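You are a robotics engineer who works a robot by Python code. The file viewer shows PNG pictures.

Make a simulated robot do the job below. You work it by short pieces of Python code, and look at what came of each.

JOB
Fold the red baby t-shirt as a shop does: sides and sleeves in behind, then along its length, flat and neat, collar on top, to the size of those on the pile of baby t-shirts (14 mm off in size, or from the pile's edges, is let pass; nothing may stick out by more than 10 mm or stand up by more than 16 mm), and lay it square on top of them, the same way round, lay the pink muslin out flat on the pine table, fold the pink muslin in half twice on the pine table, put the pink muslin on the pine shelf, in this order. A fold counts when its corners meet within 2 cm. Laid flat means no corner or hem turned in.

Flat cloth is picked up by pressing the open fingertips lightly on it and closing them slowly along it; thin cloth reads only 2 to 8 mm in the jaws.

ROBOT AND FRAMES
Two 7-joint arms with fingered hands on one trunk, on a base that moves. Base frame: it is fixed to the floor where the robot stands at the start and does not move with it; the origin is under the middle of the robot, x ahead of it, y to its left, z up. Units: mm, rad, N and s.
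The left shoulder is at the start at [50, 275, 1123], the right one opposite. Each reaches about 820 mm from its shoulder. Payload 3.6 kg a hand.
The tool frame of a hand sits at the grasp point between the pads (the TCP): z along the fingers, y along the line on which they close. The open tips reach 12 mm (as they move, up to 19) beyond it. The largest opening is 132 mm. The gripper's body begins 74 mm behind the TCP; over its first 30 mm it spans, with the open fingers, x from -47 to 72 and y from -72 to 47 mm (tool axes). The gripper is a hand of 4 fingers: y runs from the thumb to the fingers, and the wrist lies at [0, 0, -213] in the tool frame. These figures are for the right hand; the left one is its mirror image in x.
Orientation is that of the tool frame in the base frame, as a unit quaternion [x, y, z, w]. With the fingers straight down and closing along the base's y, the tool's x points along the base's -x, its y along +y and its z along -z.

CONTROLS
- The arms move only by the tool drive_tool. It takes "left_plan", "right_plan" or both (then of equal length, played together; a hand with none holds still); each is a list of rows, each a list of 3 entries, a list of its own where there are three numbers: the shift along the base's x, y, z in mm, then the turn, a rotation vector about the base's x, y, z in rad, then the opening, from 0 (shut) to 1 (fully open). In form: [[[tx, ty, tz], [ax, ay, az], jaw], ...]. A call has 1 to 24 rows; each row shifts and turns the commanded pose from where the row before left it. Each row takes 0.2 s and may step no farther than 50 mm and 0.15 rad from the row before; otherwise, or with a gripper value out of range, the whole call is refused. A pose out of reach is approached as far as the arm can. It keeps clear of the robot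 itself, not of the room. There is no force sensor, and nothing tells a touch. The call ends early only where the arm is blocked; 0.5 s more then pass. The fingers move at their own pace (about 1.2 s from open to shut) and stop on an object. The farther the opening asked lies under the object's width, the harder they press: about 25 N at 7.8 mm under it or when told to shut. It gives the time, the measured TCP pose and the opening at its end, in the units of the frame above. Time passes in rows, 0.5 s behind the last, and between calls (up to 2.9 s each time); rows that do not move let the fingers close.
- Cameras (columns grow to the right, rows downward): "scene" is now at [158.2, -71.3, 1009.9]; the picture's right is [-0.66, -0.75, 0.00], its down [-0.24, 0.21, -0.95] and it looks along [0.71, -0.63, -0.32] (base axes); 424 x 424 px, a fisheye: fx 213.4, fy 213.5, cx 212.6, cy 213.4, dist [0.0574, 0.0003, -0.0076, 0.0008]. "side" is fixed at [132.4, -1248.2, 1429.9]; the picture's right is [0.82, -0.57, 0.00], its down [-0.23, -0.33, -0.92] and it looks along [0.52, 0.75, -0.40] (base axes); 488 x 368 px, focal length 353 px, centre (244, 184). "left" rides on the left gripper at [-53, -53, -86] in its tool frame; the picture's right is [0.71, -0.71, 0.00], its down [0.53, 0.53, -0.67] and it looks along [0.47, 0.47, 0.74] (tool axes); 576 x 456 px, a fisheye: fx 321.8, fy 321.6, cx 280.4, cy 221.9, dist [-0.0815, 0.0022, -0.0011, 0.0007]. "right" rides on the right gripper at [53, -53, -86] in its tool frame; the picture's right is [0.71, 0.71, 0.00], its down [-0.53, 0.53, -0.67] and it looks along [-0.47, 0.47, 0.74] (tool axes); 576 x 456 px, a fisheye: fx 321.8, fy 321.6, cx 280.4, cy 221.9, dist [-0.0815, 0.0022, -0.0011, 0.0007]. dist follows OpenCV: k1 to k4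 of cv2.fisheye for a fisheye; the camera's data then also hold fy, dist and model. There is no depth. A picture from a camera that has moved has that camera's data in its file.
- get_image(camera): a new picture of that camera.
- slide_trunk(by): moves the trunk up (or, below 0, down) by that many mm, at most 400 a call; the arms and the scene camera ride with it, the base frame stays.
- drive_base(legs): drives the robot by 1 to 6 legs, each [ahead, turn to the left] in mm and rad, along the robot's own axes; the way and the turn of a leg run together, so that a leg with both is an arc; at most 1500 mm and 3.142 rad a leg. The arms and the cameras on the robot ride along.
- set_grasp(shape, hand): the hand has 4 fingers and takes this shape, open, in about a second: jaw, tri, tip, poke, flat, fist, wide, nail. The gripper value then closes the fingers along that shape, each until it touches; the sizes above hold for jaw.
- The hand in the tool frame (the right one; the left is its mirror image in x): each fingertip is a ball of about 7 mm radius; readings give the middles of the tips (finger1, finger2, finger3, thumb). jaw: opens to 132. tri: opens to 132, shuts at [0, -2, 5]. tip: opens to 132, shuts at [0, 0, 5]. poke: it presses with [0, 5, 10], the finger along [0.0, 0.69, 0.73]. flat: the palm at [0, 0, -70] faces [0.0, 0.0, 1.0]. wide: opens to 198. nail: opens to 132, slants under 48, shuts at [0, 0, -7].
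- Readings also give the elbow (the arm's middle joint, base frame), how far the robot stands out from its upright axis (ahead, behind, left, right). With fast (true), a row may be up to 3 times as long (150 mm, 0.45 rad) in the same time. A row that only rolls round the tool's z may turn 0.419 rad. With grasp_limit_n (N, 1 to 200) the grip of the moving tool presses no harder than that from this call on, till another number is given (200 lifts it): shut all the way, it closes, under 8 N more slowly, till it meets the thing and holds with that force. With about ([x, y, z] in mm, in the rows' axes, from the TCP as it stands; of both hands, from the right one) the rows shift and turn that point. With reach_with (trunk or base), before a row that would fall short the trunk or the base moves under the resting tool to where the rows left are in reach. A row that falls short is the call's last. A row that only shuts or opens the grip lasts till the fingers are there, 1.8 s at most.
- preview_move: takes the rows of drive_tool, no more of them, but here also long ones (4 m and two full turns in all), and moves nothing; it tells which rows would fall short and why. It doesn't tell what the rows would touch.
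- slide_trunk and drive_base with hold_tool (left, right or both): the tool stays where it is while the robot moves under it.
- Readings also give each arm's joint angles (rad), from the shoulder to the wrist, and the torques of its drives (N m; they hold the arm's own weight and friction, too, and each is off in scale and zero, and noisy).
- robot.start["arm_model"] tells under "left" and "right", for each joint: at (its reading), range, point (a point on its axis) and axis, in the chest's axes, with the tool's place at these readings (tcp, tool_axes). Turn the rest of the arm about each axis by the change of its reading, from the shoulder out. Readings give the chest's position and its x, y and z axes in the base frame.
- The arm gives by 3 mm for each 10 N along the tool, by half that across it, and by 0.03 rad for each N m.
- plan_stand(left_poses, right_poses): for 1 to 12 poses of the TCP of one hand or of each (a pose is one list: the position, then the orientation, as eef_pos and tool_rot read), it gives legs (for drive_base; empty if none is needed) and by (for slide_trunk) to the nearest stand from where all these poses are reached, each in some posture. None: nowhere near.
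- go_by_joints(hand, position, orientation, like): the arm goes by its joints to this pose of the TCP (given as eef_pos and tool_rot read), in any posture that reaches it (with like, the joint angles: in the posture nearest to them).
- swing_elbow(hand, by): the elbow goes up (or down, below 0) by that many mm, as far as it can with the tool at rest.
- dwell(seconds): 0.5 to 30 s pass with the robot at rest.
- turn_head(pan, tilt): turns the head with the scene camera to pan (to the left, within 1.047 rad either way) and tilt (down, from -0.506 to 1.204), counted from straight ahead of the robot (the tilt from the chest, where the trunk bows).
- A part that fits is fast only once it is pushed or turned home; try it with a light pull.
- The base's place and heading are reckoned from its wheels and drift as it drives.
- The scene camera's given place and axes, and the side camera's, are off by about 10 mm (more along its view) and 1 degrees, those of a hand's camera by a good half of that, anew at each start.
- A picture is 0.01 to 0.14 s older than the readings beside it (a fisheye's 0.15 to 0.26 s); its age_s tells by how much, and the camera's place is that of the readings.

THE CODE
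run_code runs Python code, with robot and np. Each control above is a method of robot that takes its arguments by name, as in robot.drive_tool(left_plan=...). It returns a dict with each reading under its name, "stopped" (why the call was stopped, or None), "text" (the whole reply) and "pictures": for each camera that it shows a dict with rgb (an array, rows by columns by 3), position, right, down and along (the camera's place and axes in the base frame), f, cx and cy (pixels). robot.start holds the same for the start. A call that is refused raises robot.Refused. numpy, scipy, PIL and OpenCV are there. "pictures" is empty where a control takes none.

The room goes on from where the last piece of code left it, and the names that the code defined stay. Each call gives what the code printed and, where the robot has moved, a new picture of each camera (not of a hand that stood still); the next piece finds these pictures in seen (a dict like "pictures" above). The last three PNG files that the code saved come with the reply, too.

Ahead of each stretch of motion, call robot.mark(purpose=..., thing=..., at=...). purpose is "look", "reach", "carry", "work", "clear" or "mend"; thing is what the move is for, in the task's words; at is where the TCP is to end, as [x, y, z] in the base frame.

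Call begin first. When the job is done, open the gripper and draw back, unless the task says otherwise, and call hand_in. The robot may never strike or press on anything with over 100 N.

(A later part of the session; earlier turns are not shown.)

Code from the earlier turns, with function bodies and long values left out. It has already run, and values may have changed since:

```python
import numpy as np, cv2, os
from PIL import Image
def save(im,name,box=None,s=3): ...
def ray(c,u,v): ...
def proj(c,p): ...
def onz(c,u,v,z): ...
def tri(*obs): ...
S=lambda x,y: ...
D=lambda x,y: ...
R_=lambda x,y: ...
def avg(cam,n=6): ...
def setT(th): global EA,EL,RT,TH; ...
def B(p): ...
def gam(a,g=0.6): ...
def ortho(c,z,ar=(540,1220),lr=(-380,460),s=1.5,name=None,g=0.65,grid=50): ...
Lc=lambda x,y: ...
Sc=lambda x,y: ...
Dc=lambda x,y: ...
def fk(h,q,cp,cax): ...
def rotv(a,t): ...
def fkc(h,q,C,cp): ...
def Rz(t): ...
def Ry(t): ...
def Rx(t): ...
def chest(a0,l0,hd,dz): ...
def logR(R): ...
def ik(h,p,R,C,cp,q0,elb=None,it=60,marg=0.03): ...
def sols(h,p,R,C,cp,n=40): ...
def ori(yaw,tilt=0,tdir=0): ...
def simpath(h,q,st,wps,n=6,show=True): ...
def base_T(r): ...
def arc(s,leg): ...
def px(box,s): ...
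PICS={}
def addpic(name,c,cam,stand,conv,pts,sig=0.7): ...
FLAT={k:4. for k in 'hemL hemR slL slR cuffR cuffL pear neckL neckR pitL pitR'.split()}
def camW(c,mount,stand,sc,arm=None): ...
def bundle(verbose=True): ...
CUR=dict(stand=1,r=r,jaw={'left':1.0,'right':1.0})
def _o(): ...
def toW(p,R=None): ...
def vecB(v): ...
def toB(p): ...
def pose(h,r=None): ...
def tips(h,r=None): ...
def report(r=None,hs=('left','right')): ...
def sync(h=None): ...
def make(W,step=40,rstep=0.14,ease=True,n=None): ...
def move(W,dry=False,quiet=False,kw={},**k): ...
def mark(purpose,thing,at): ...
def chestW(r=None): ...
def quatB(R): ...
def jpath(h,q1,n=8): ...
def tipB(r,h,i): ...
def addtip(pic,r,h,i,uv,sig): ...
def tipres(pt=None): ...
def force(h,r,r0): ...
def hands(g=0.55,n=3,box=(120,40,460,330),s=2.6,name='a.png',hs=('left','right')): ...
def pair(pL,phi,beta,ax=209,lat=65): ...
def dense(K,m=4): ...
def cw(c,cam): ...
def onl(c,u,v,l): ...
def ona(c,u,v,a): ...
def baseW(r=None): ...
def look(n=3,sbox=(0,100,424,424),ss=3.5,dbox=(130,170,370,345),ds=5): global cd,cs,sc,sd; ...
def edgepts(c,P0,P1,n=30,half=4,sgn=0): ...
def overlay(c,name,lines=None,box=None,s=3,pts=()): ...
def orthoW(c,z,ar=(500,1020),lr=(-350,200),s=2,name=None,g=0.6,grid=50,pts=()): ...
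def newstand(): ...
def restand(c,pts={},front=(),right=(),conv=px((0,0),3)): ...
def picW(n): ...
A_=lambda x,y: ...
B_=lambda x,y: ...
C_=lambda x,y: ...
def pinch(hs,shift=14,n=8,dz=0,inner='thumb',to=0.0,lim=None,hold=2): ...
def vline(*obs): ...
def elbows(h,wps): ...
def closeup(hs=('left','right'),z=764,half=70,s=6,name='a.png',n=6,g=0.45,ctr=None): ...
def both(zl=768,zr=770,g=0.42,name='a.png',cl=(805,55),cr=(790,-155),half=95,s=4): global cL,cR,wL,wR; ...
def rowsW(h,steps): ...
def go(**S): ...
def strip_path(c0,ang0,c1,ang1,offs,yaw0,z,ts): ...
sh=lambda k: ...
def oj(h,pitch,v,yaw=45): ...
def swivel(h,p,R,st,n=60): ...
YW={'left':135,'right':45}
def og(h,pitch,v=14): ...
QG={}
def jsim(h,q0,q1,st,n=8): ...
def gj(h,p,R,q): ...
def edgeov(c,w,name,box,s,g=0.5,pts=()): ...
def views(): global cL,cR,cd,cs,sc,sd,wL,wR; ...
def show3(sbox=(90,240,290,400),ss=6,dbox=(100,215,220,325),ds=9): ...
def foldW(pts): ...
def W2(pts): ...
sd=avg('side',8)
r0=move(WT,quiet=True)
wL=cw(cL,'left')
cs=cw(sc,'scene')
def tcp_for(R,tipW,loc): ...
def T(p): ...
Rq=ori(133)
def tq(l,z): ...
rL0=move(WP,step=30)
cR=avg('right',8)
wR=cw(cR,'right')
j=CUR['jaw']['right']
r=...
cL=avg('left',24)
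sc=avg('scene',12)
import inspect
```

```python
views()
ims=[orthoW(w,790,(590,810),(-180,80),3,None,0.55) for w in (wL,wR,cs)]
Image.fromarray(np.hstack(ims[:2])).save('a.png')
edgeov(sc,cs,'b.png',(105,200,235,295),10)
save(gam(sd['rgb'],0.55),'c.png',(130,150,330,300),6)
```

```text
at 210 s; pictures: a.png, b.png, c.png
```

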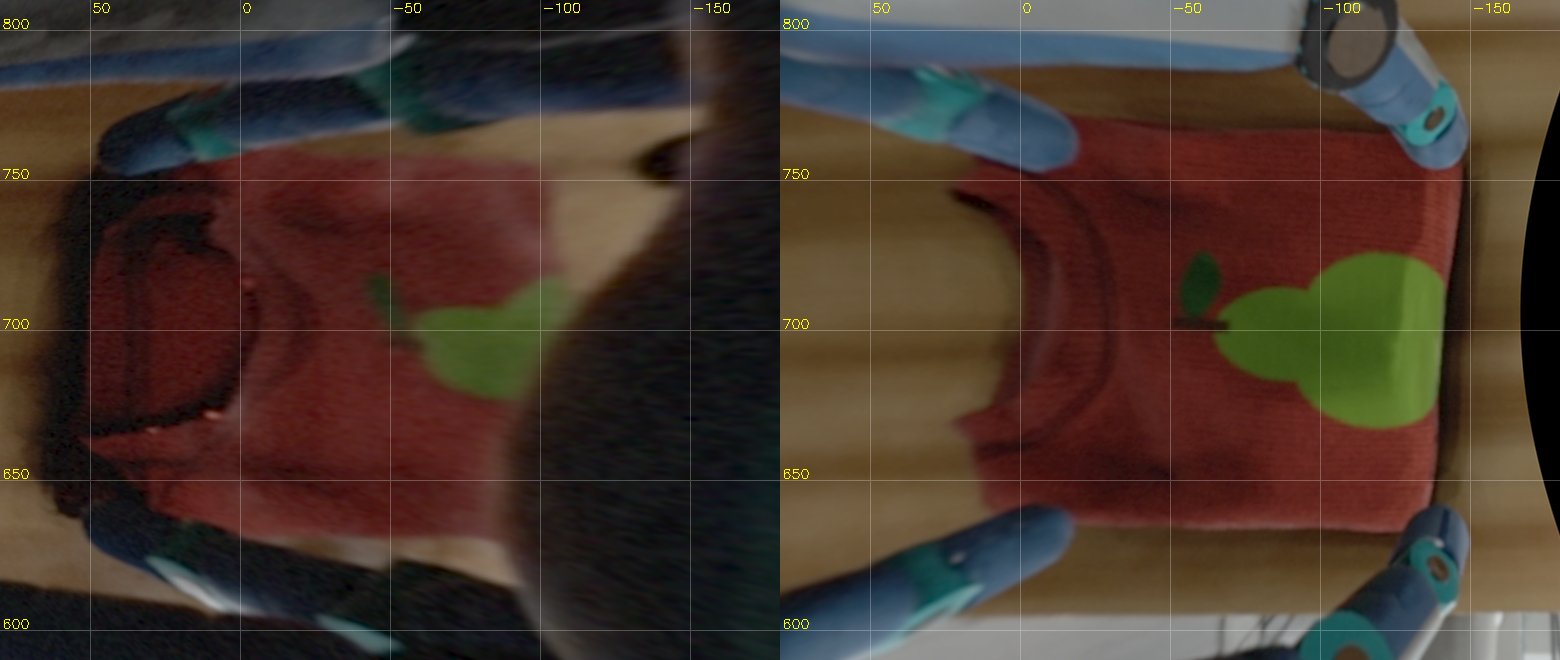

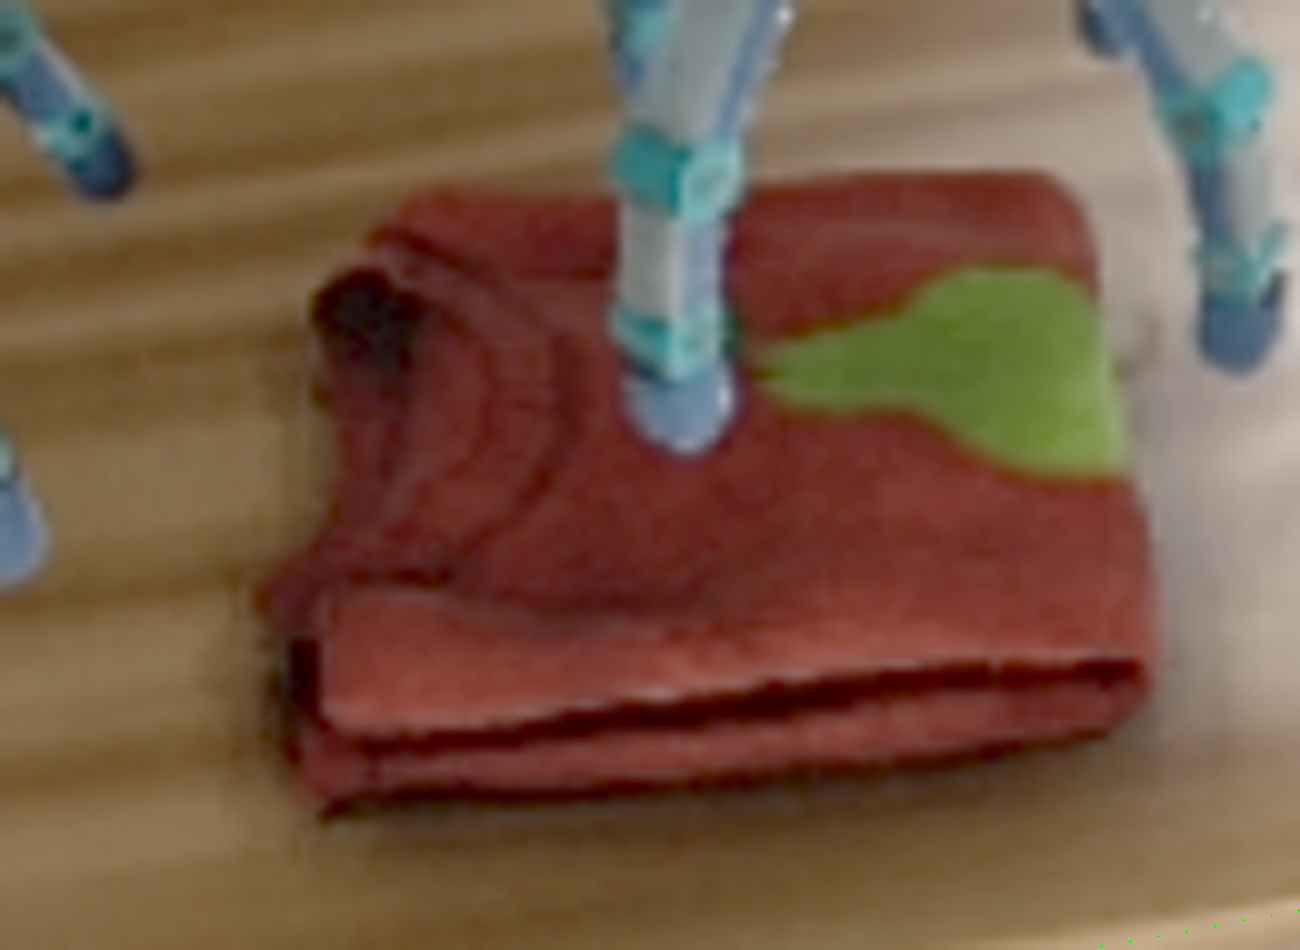

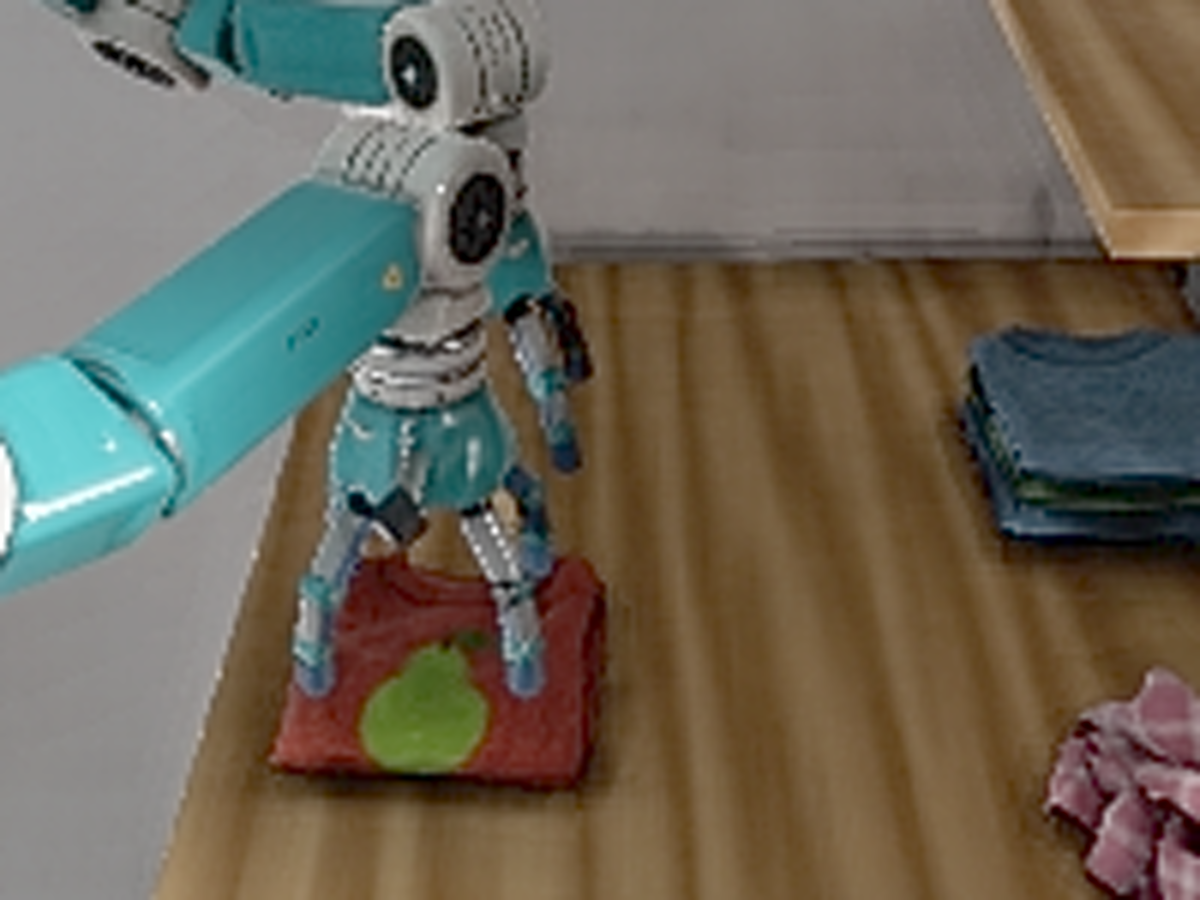

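```python
def o2(w,x,y,z=790,a1=810,l1=80,s=3):
    uv=proj(w,np.array([a1-y/s,l1-x/s,z])); return (w,uv[0],uv[1])
S=px((105,200),10)
print('near neck',tri(o2(wL,80,437),o2(wR,172,422),(cs,*S(258,595))))
print('far neck',tri(o2(wL,205,205),o2(wR,168,190),(cs,*S(315,290))))
print('near fold top',tri(o2(wR,1430-780,528),(cs,*S(1152,655))))
print('far fold top',tri(o2(wR,1463-780,140),(cs,*S(1085,200))))
print('near shoulder',tri(o2(wR,990-780,508),(cs,*S(325,715))))
print('near hem corner',onz(cs,*S(320,800),762), 'near fold bottom',onz(cs,*S(1115,730),762))
for y in (250,330,400,480): print('hem L',onz(*o2(wL,85,y),764),onz(*o2(wL,55,y),762))
edgeov(cL,wL,'a.png',(130,150,420,400),4.6,0.42)
edgeov(cR,wR,'b.png',(90,0,480,330),3.2,0.6)
```

```text
near neck (array([663.89,  37.44, 778.38]), [3.8, 2.7, 2.6])
far neck (array([741.47,  22.18, 792.61]), [4.0, 4.7, 5.2])
near fold top (array([ 625.53, -130.85,  773.09]), [2.0, 2.0])
far fold top (array([ 774.4 , -145.6 ,  760.84]), [2.6, 2.6])
near shoulder (array([635.08,  21.68, 779.32]), [1.8, 1.8])
near hem corner [627.66  25.3  762.  ] near fold bottom [ 619.03 -120.72  762.  ]
hem L [731.92  20.99 764.  ] [732.33  30.94 762.  ]
hem L [699.54  20.99 764.  ] [699.5   30.95 762.  ]
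hem L [671.21  20.99 764.  ] [670.79  30.95 762.  ]
hem L [638.82  21.   764.  ] [637.96  30.95 762.  ]
at 210 s; pictures: a.png, b.png
```

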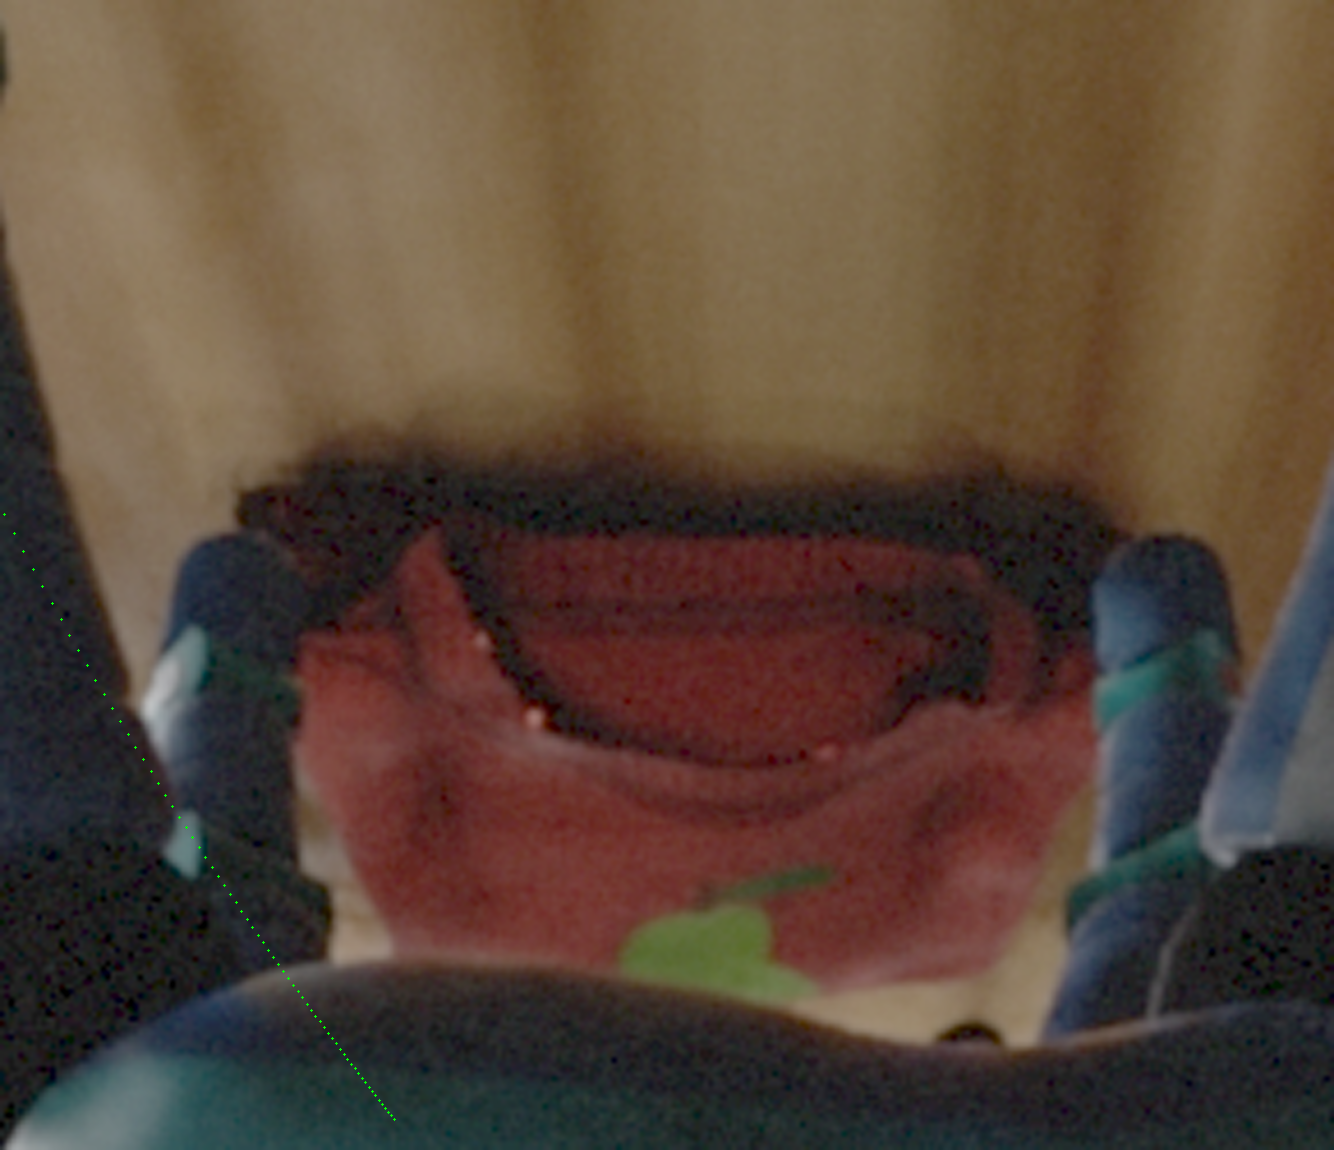

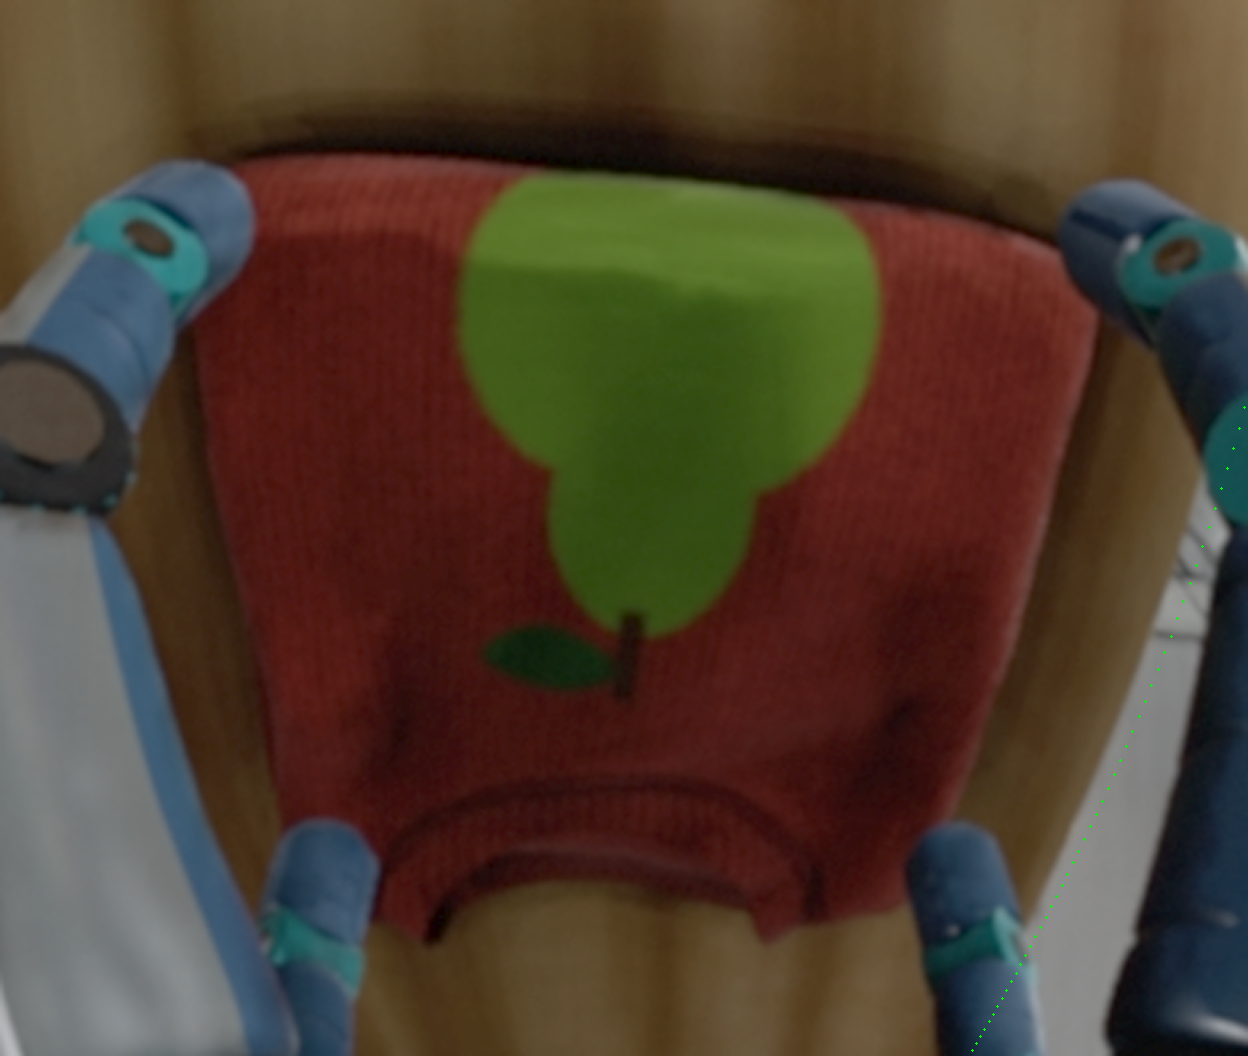

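```python
PL=px((130,150),4.6); PR=px((90,0),3.2)
def curvematch(w1,c1,w2,c2):
    c2=np.array(c2); t=np.linspace(0,len(c2)-1,200); c2=np.stack([np.interp(t,np.arange(len(c2)),c2[:,i]) for i in (0,1)],1)
    for u in c1:
        o=[tri((w1,*u),(w2,*v)) for v in c2]; k=int(np.argmin([x[1][0]+1e-3*abs(x[0][2]-785) for x in o])); print(o[k][0].round(1),o[k][1])
print('front collar edge')
curvematch(wL,[PL(*p) for p in [(480,640),(535,715),(620,745),(720,765),(825,752),(880,735),(930,700),(985,705)]],wR,[PR(*p) for p in [(770,935),(750,905),(700,872),(650,853),(600,845),(520,855),(460,885),(430,935)]])
print('collar seam')
curvematch(wL,[PL(*p) for p in [(600,775),(660,808),(730,822),(800,808),(860,775),(920,742),(980,735)]],wR,[PR(*p) for p in [(815,915),(812,865),(770,812),(710,788),(620,780),(520,790),(440,820),(385,865)]])
print('leaf tip',tri((wL,*PL(835,875)),(wR,*PR(483,655))))
print('stem top',tri((wL,*PL(705,885)),(wR,*PR(625,697))))
i1=edgeov(cL,wL,None,(200,240,380,360),7,0.42); i2=edgeov(cR,wR,None,(190,215,370,305),7,0.5)
Image.fromarray(np.vstack([i1,i2[::-1,::-1]])).save('a.png')
```

```text
front collar edge
[666.6  24.9 786.5] [1.1, 1.1]
[672.2  11.5 791. ] [0.0, 0.0]
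[684.   -0.4 789. ] [0.1, 0.1]
[699.3  -8.4 788.1] [0.1, 0.1]
[716.1  -7.1 787.1] [0.1, 0.1]
[724.7  -3.8 786.3] [0.0, 0.0]
[732.1   3.4 784.8] [0.0, 0.0]
[739.7   8.5 789.7] [0.0, 0.0]
collar seam
[679.1 -18.7 783.6] [0.1, 0.1]
[688.9 -25.4 786.4] [0.1, 0.1]
[700.6 -28.4 787.8] [0.1, 0.1]
[712.5 -26.2 786.7] [0.0, 0.0]
[722.5 -21.3 783.4] [0.1, 0.1]
[732.3 -14.3 781.6] [0.1, 0.1]
[742.   -9.8 783.7] [0.1, 0.1]
leaf tip (array([723.38, -57.21, 785.13]), [3.5, 3.5])
stem top (array([698.93, -50.49, 789.14]), [3.3, 3.3])
at 210 s; pictures: a.png
```

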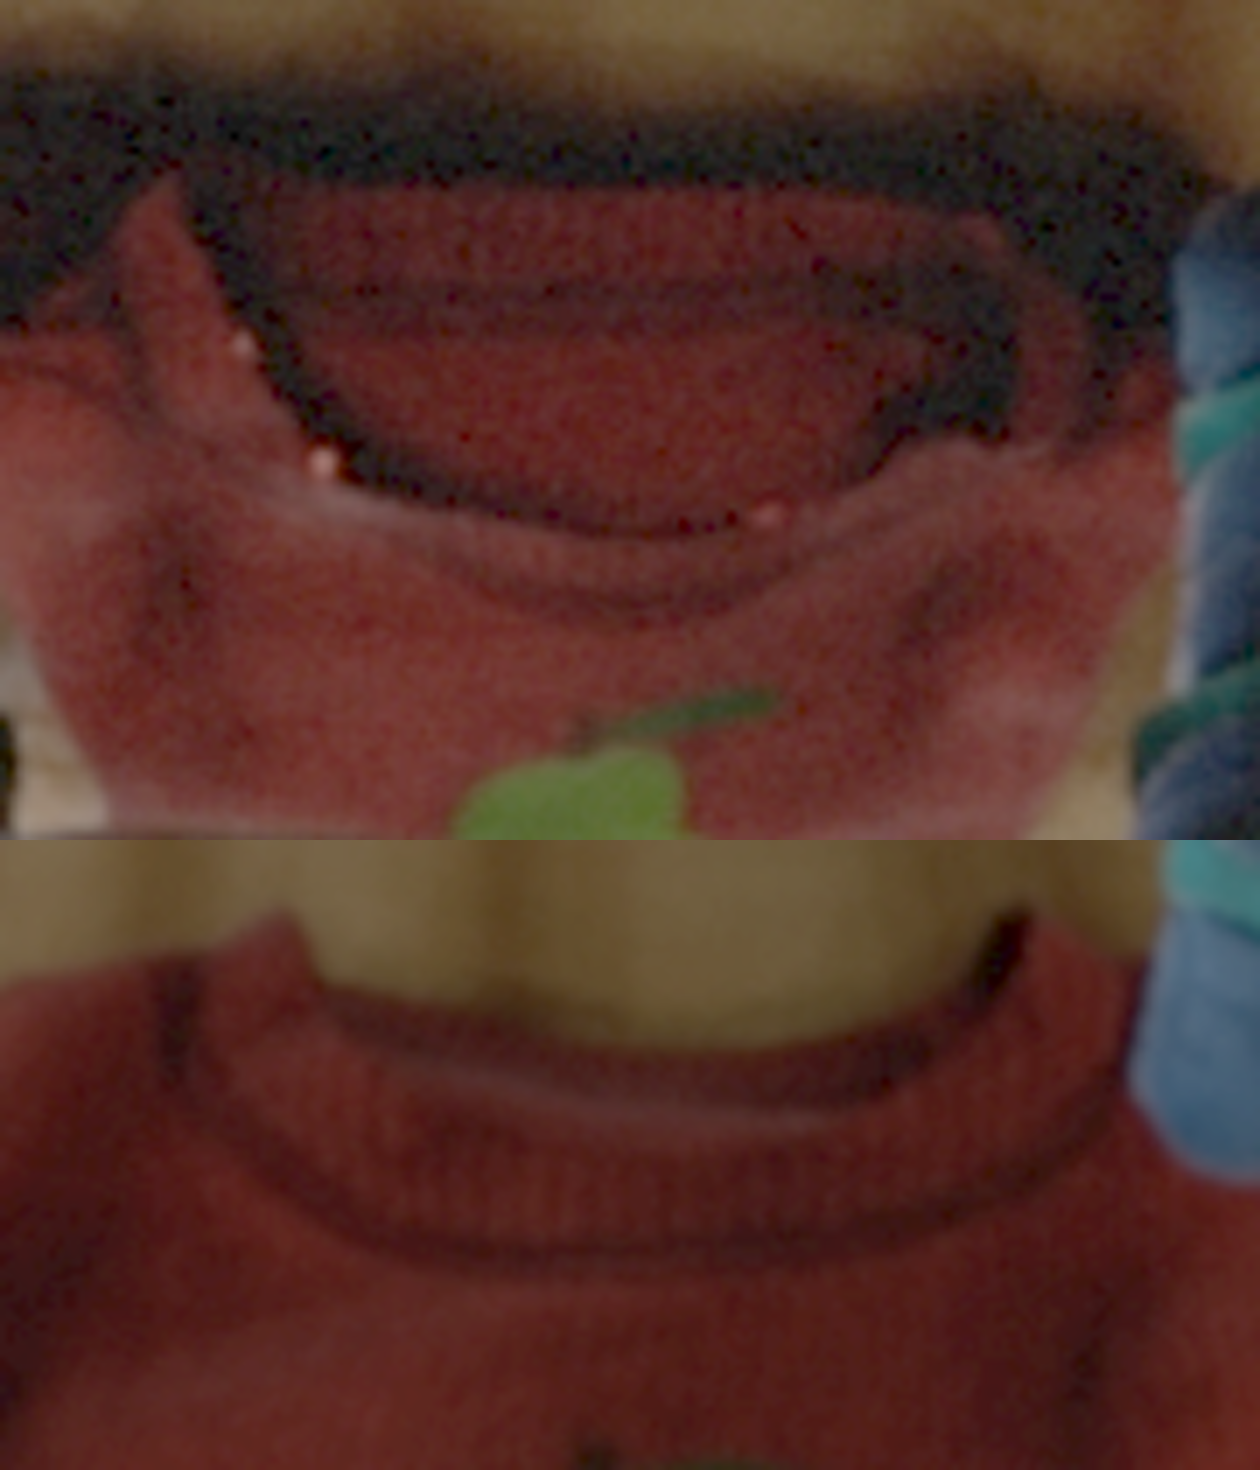

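```python
import os
fs=sorted(os.listdir('pics'),key=lambda f:os.path.getmtime('pics/'+f))
print(len(fs),fs[:8],fs[-8:])
print(type(FLAT), FLAT if len(str(FLAT))<800 else '')
print(list(PICS.keys()))
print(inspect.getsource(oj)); print(YW, QG)
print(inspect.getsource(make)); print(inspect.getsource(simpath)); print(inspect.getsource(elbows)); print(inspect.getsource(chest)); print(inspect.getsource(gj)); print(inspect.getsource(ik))
```

```text
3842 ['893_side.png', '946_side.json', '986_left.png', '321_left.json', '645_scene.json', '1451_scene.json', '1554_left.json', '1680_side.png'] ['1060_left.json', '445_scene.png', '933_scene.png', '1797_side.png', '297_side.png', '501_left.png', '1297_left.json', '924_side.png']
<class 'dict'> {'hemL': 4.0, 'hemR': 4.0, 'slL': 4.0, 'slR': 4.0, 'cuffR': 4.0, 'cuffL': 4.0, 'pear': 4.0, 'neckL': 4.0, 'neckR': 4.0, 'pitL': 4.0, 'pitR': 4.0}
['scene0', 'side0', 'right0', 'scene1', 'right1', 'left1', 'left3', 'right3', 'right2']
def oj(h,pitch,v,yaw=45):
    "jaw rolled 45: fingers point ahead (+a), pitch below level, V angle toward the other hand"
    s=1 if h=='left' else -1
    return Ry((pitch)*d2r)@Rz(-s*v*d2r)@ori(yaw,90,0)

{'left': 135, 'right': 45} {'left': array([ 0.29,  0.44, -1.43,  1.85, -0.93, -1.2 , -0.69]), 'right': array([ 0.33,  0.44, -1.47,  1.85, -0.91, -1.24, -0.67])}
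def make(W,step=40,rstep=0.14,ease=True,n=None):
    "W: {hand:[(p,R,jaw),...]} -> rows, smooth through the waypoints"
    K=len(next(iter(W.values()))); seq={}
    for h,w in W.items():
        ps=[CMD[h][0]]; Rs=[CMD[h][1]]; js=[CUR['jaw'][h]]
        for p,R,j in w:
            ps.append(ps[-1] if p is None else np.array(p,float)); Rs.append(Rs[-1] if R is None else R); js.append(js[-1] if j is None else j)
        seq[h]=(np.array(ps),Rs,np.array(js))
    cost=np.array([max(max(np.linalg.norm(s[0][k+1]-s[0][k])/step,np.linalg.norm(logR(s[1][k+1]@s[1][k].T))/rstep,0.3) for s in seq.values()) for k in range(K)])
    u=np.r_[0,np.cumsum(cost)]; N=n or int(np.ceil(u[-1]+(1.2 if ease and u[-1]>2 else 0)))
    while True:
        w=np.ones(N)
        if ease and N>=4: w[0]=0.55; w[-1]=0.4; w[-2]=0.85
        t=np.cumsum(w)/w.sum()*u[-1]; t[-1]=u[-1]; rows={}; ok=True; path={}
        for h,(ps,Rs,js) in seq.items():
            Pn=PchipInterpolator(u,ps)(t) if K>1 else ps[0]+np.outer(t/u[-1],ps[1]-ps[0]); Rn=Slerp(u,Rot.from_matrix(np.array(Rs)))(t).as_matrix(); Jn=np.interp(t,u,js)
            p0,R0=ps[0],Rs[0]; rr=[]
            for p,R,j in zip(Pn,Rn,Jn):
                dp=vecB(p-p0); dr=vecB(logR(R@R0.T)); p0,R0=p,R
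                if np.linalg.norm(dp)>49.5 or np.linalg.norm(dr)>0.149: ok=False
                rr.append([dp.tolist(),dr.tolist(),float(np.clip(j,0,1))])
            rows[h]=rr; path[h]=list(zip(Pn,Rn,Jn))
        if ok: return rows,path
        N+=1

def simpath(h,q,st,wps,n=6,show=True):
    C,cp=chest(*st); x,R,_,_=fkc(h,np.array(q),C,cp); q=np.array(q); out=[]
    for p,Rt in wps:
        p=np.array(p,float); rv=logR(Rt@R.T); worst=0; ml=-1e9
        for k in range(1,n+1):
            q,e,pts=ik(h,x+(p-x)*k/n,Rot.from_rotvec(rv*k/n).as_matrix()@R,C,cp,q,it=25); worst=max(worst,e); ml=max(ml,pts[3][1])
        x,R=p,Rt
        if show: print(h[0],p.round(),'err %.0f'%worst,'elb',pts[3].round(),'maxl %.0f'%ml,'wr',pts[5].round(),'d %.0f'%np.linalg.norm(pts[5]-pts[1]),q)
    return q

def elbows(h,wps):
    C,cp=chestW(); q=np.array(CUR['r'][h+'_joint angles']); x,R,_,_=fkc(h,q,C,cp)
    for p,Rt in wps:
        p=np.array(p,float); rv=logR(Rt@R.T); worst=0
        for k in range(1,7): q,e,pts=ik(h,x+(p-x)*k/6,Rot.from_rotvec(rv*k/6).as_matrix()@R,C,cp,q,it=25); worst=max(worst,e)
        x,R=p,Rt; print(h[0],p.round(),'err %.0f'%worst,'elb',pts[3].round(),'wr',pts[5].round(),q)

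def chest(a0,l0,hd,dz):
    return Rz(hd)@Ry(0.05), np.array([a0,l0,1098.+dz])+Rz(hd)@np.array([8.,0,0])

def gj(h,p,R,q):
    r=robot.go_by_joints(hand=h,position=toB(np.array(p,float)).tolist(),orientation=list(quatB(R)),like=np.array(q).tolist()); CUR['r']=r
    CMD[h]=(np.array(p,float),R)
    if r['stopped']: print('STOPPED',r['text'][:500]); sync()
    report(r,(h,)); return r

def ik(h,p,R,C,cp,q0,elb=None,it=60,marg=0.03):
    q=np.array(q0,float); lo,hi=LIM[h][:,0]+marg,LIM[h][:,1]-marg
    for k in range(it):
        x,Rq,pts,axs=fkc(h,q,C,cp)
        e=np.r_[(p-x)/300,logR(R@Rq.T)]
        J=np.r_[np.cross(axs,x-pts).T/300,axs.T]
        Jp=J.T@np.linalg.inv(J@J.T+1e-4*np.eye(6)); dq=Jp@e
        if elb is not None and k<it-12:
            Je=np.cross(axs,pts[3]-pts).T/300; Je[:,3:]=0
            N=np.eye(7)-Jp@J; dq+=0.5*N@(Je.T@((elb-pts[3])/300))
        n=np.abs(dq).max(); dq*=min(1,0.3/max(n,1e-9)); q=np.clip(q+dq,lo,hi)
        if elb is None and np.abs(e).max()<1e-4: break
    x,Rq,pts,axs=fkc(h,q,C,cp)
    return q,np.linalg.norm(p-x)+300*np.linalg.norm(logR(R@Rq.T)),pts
at 210 s; pictures: none, as the robot has not moved
```

```python
ids=sorted(int(f.split('_')[0]) for f in fs if f.endswith('_scene.png'))
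sel=[ids[int(i)] for i in np.linspace(len(ids)*0.2,len(ids)*0.8,24)]
tiles=[]
for i in sel:
    im=np.array(Image.open(f'pics/{i}_scene.png').convert('RGB'))
    t=cv2.resize(gam(im,0.55)[150:400,60:340],None,fx=1,fy=1).copy(); cv2.putText(t,str(i),(4,16),0,0.6,(255,255,0),2); tiles.append(t)
Image.fromarray(np.vstack([np.hstack(tiles[i:i+6]) for i in range(0,24,6)])).save('a.png')
```

```text
at 210 s; pictures: a.png
```

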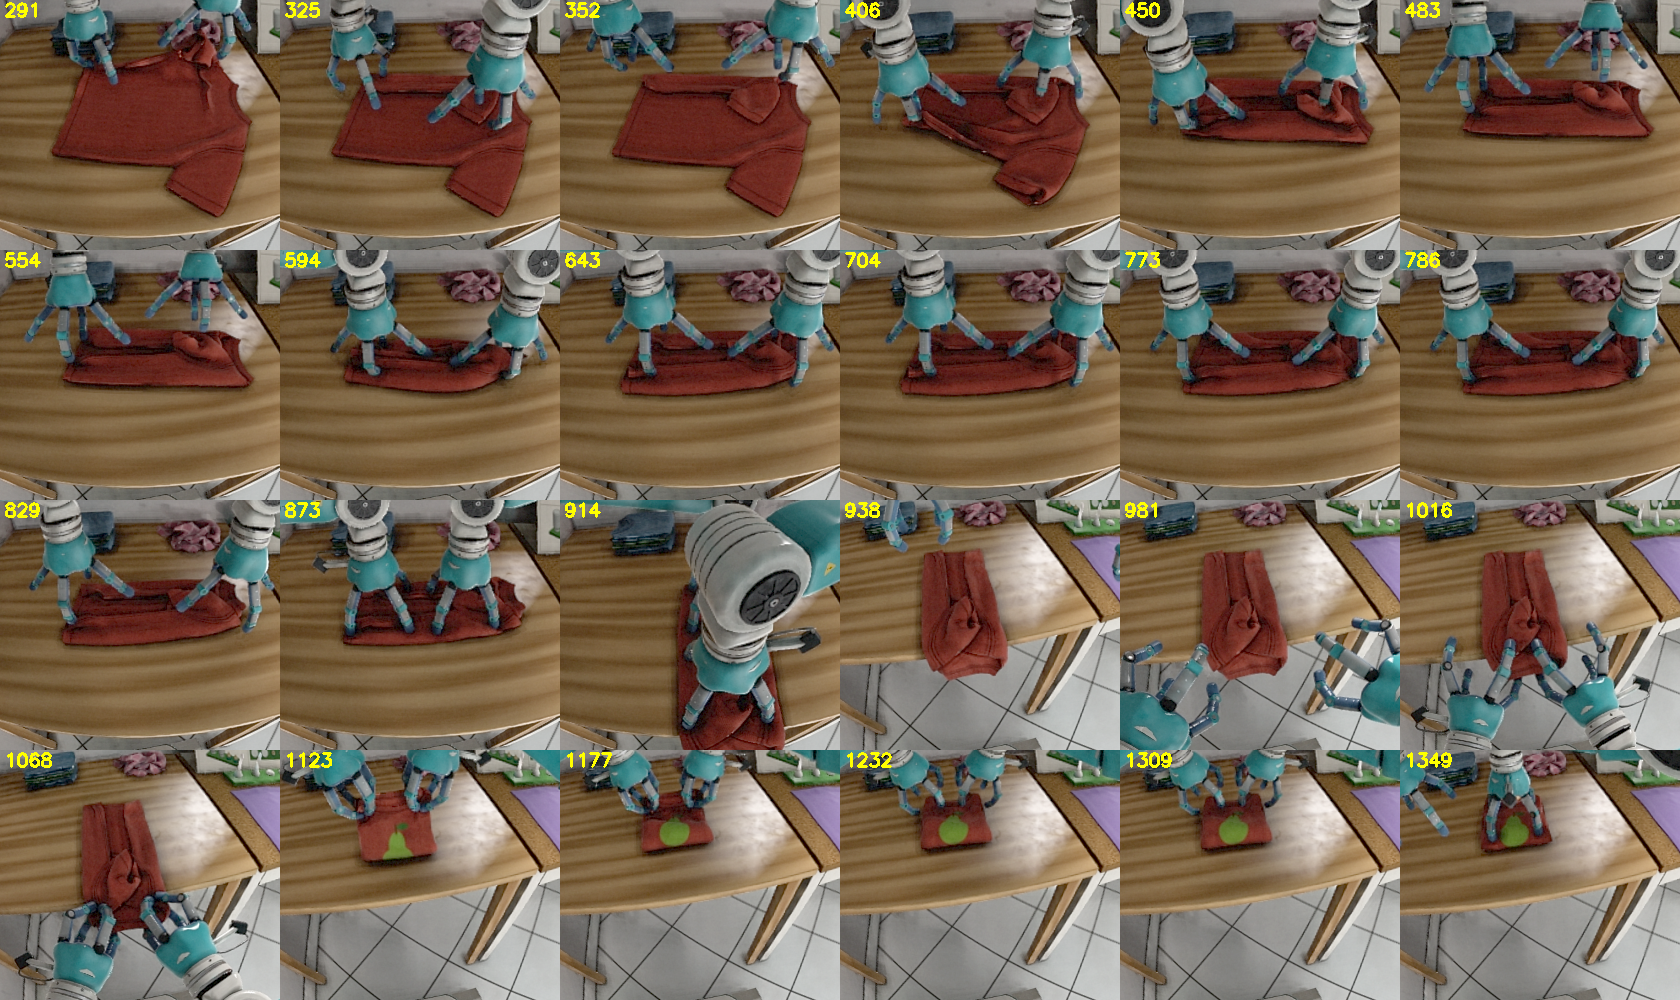

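```python
def old(i,cam='scene'): return np.array(Image.open(f'pics/{i}_{cam}.png').convert('RGB'))
a=cv2.resize(gam(old(938),0.5)[190:335,130:240],None,fx=7,fy=7,interpolation=cv2.INTER_CUBIC)
b=cv2.resize(gam(old(352),0.5)[210:355,160:320],None,fx=7,fy=7,interpolation=cv2.INTER_CUBIC)
Image.fromarray(np.hstack([a,b])).save('a.png')
for cam in ('left','right','side'):
    print(cam,[i for i in sorted(int(f.split('_')[0]) for f in fs if f.endswith(f'_{cam}.png')) if 1060<i<1140])
```

```text
left [1061, 1062, 1081, 1082, 1083, 1084, 1085, 1086, 1087, 1088, 1099, 1101, 1111, 1112, 1113, 1114, 1115, 1116, 1117, 1118, 1137, 1138, 1139]
right [1073, 1074, 1075, 1076, 1077, 1078, 1079, 1080, 1099, 1101, 1103, 1104, 1105, 1106, 1107, 1108, 1109, 1110, 1129, 1130, 1131, 1132, 1133, 1134, 1135, 1136]
side [1069, 1070, 1071, 1072, 1095, 1096, 1097, 1098, 1099, 1101, 1125, 1126, 1127, 1128]
at 210 s; pictures: a.png
```

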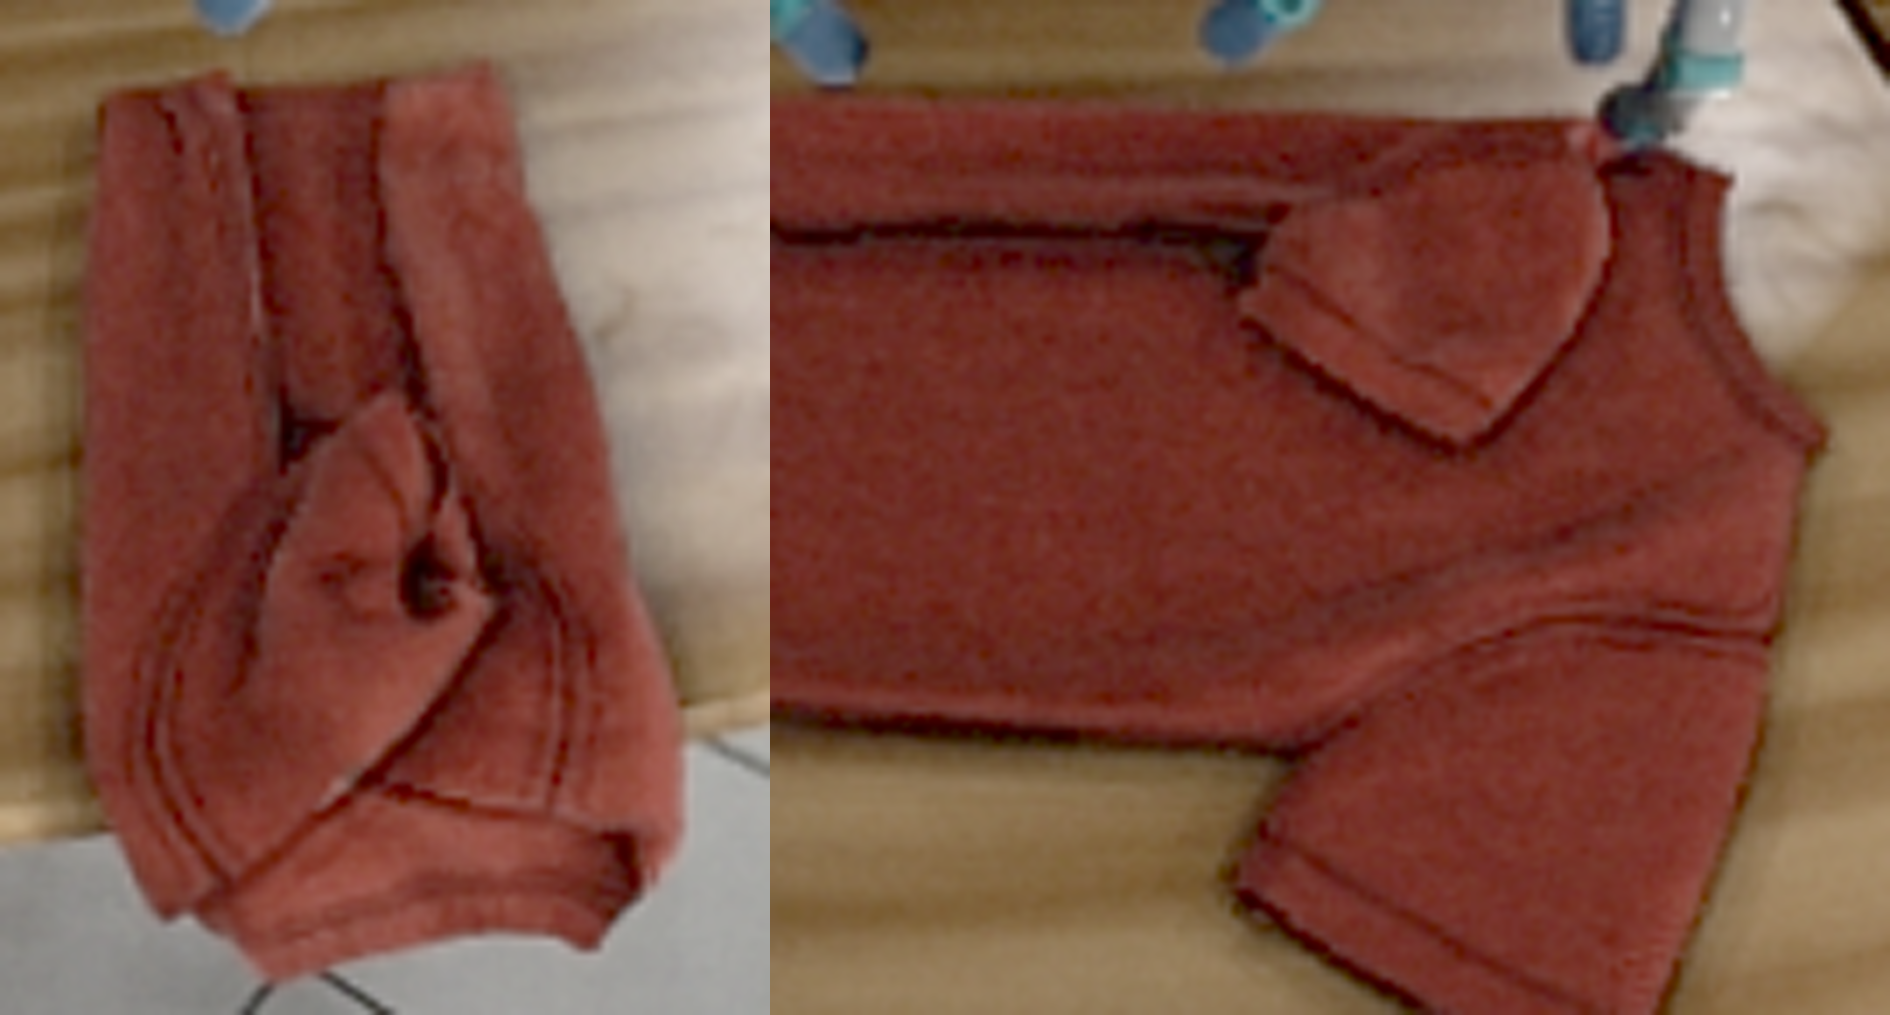

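```python
r=CUR['r']; print({k:v for k,v in r.items() if k not in('pictures','text') and 'left_' not in k and 'right_' not in k})
ims=[old(i) for i in ids if 930<=i<=945]
m=np.mean(ims[:6],0).astype(np.uint8)
Image.fromarray(cv2.resize(gam(m,0.5)[60:230,40:330],None,fx=5,fy=5,interpolation=cv2.INTER_CUBIC)).save('a.png')
overlay(cs,'b.png',s=3)
sdm=avg('side',12); save(gam(sdm['rgb'],0.5),'c.png',(270,130,440,300),7)
```

```text
{'stopped': None, 't': 210.1, "left joints allow a turn about the tool's z of": [1.571, -5.061], "right joints allow a turn about the tool's z of": [3.316, -1.745], 'trunk travel left (down, up)': [-465.0, 211.0], 'robot x, y, heading': [161.8, -163.8, -0.599], 'stands out': [540.0, 250.0, 450.0, 360.0], 'chest position': [165.7, -170.4, 1188.3], 'chest axes': [[0.8252, -0.5646, -0.0179], [0.5647, 0.8253, 0.0], [0.0148, -0.0101, 0.9998]], 'head pan, tilt': [-0.199, 0.649]}
at 210 s; pictures: a.png, b.png, c.png
```

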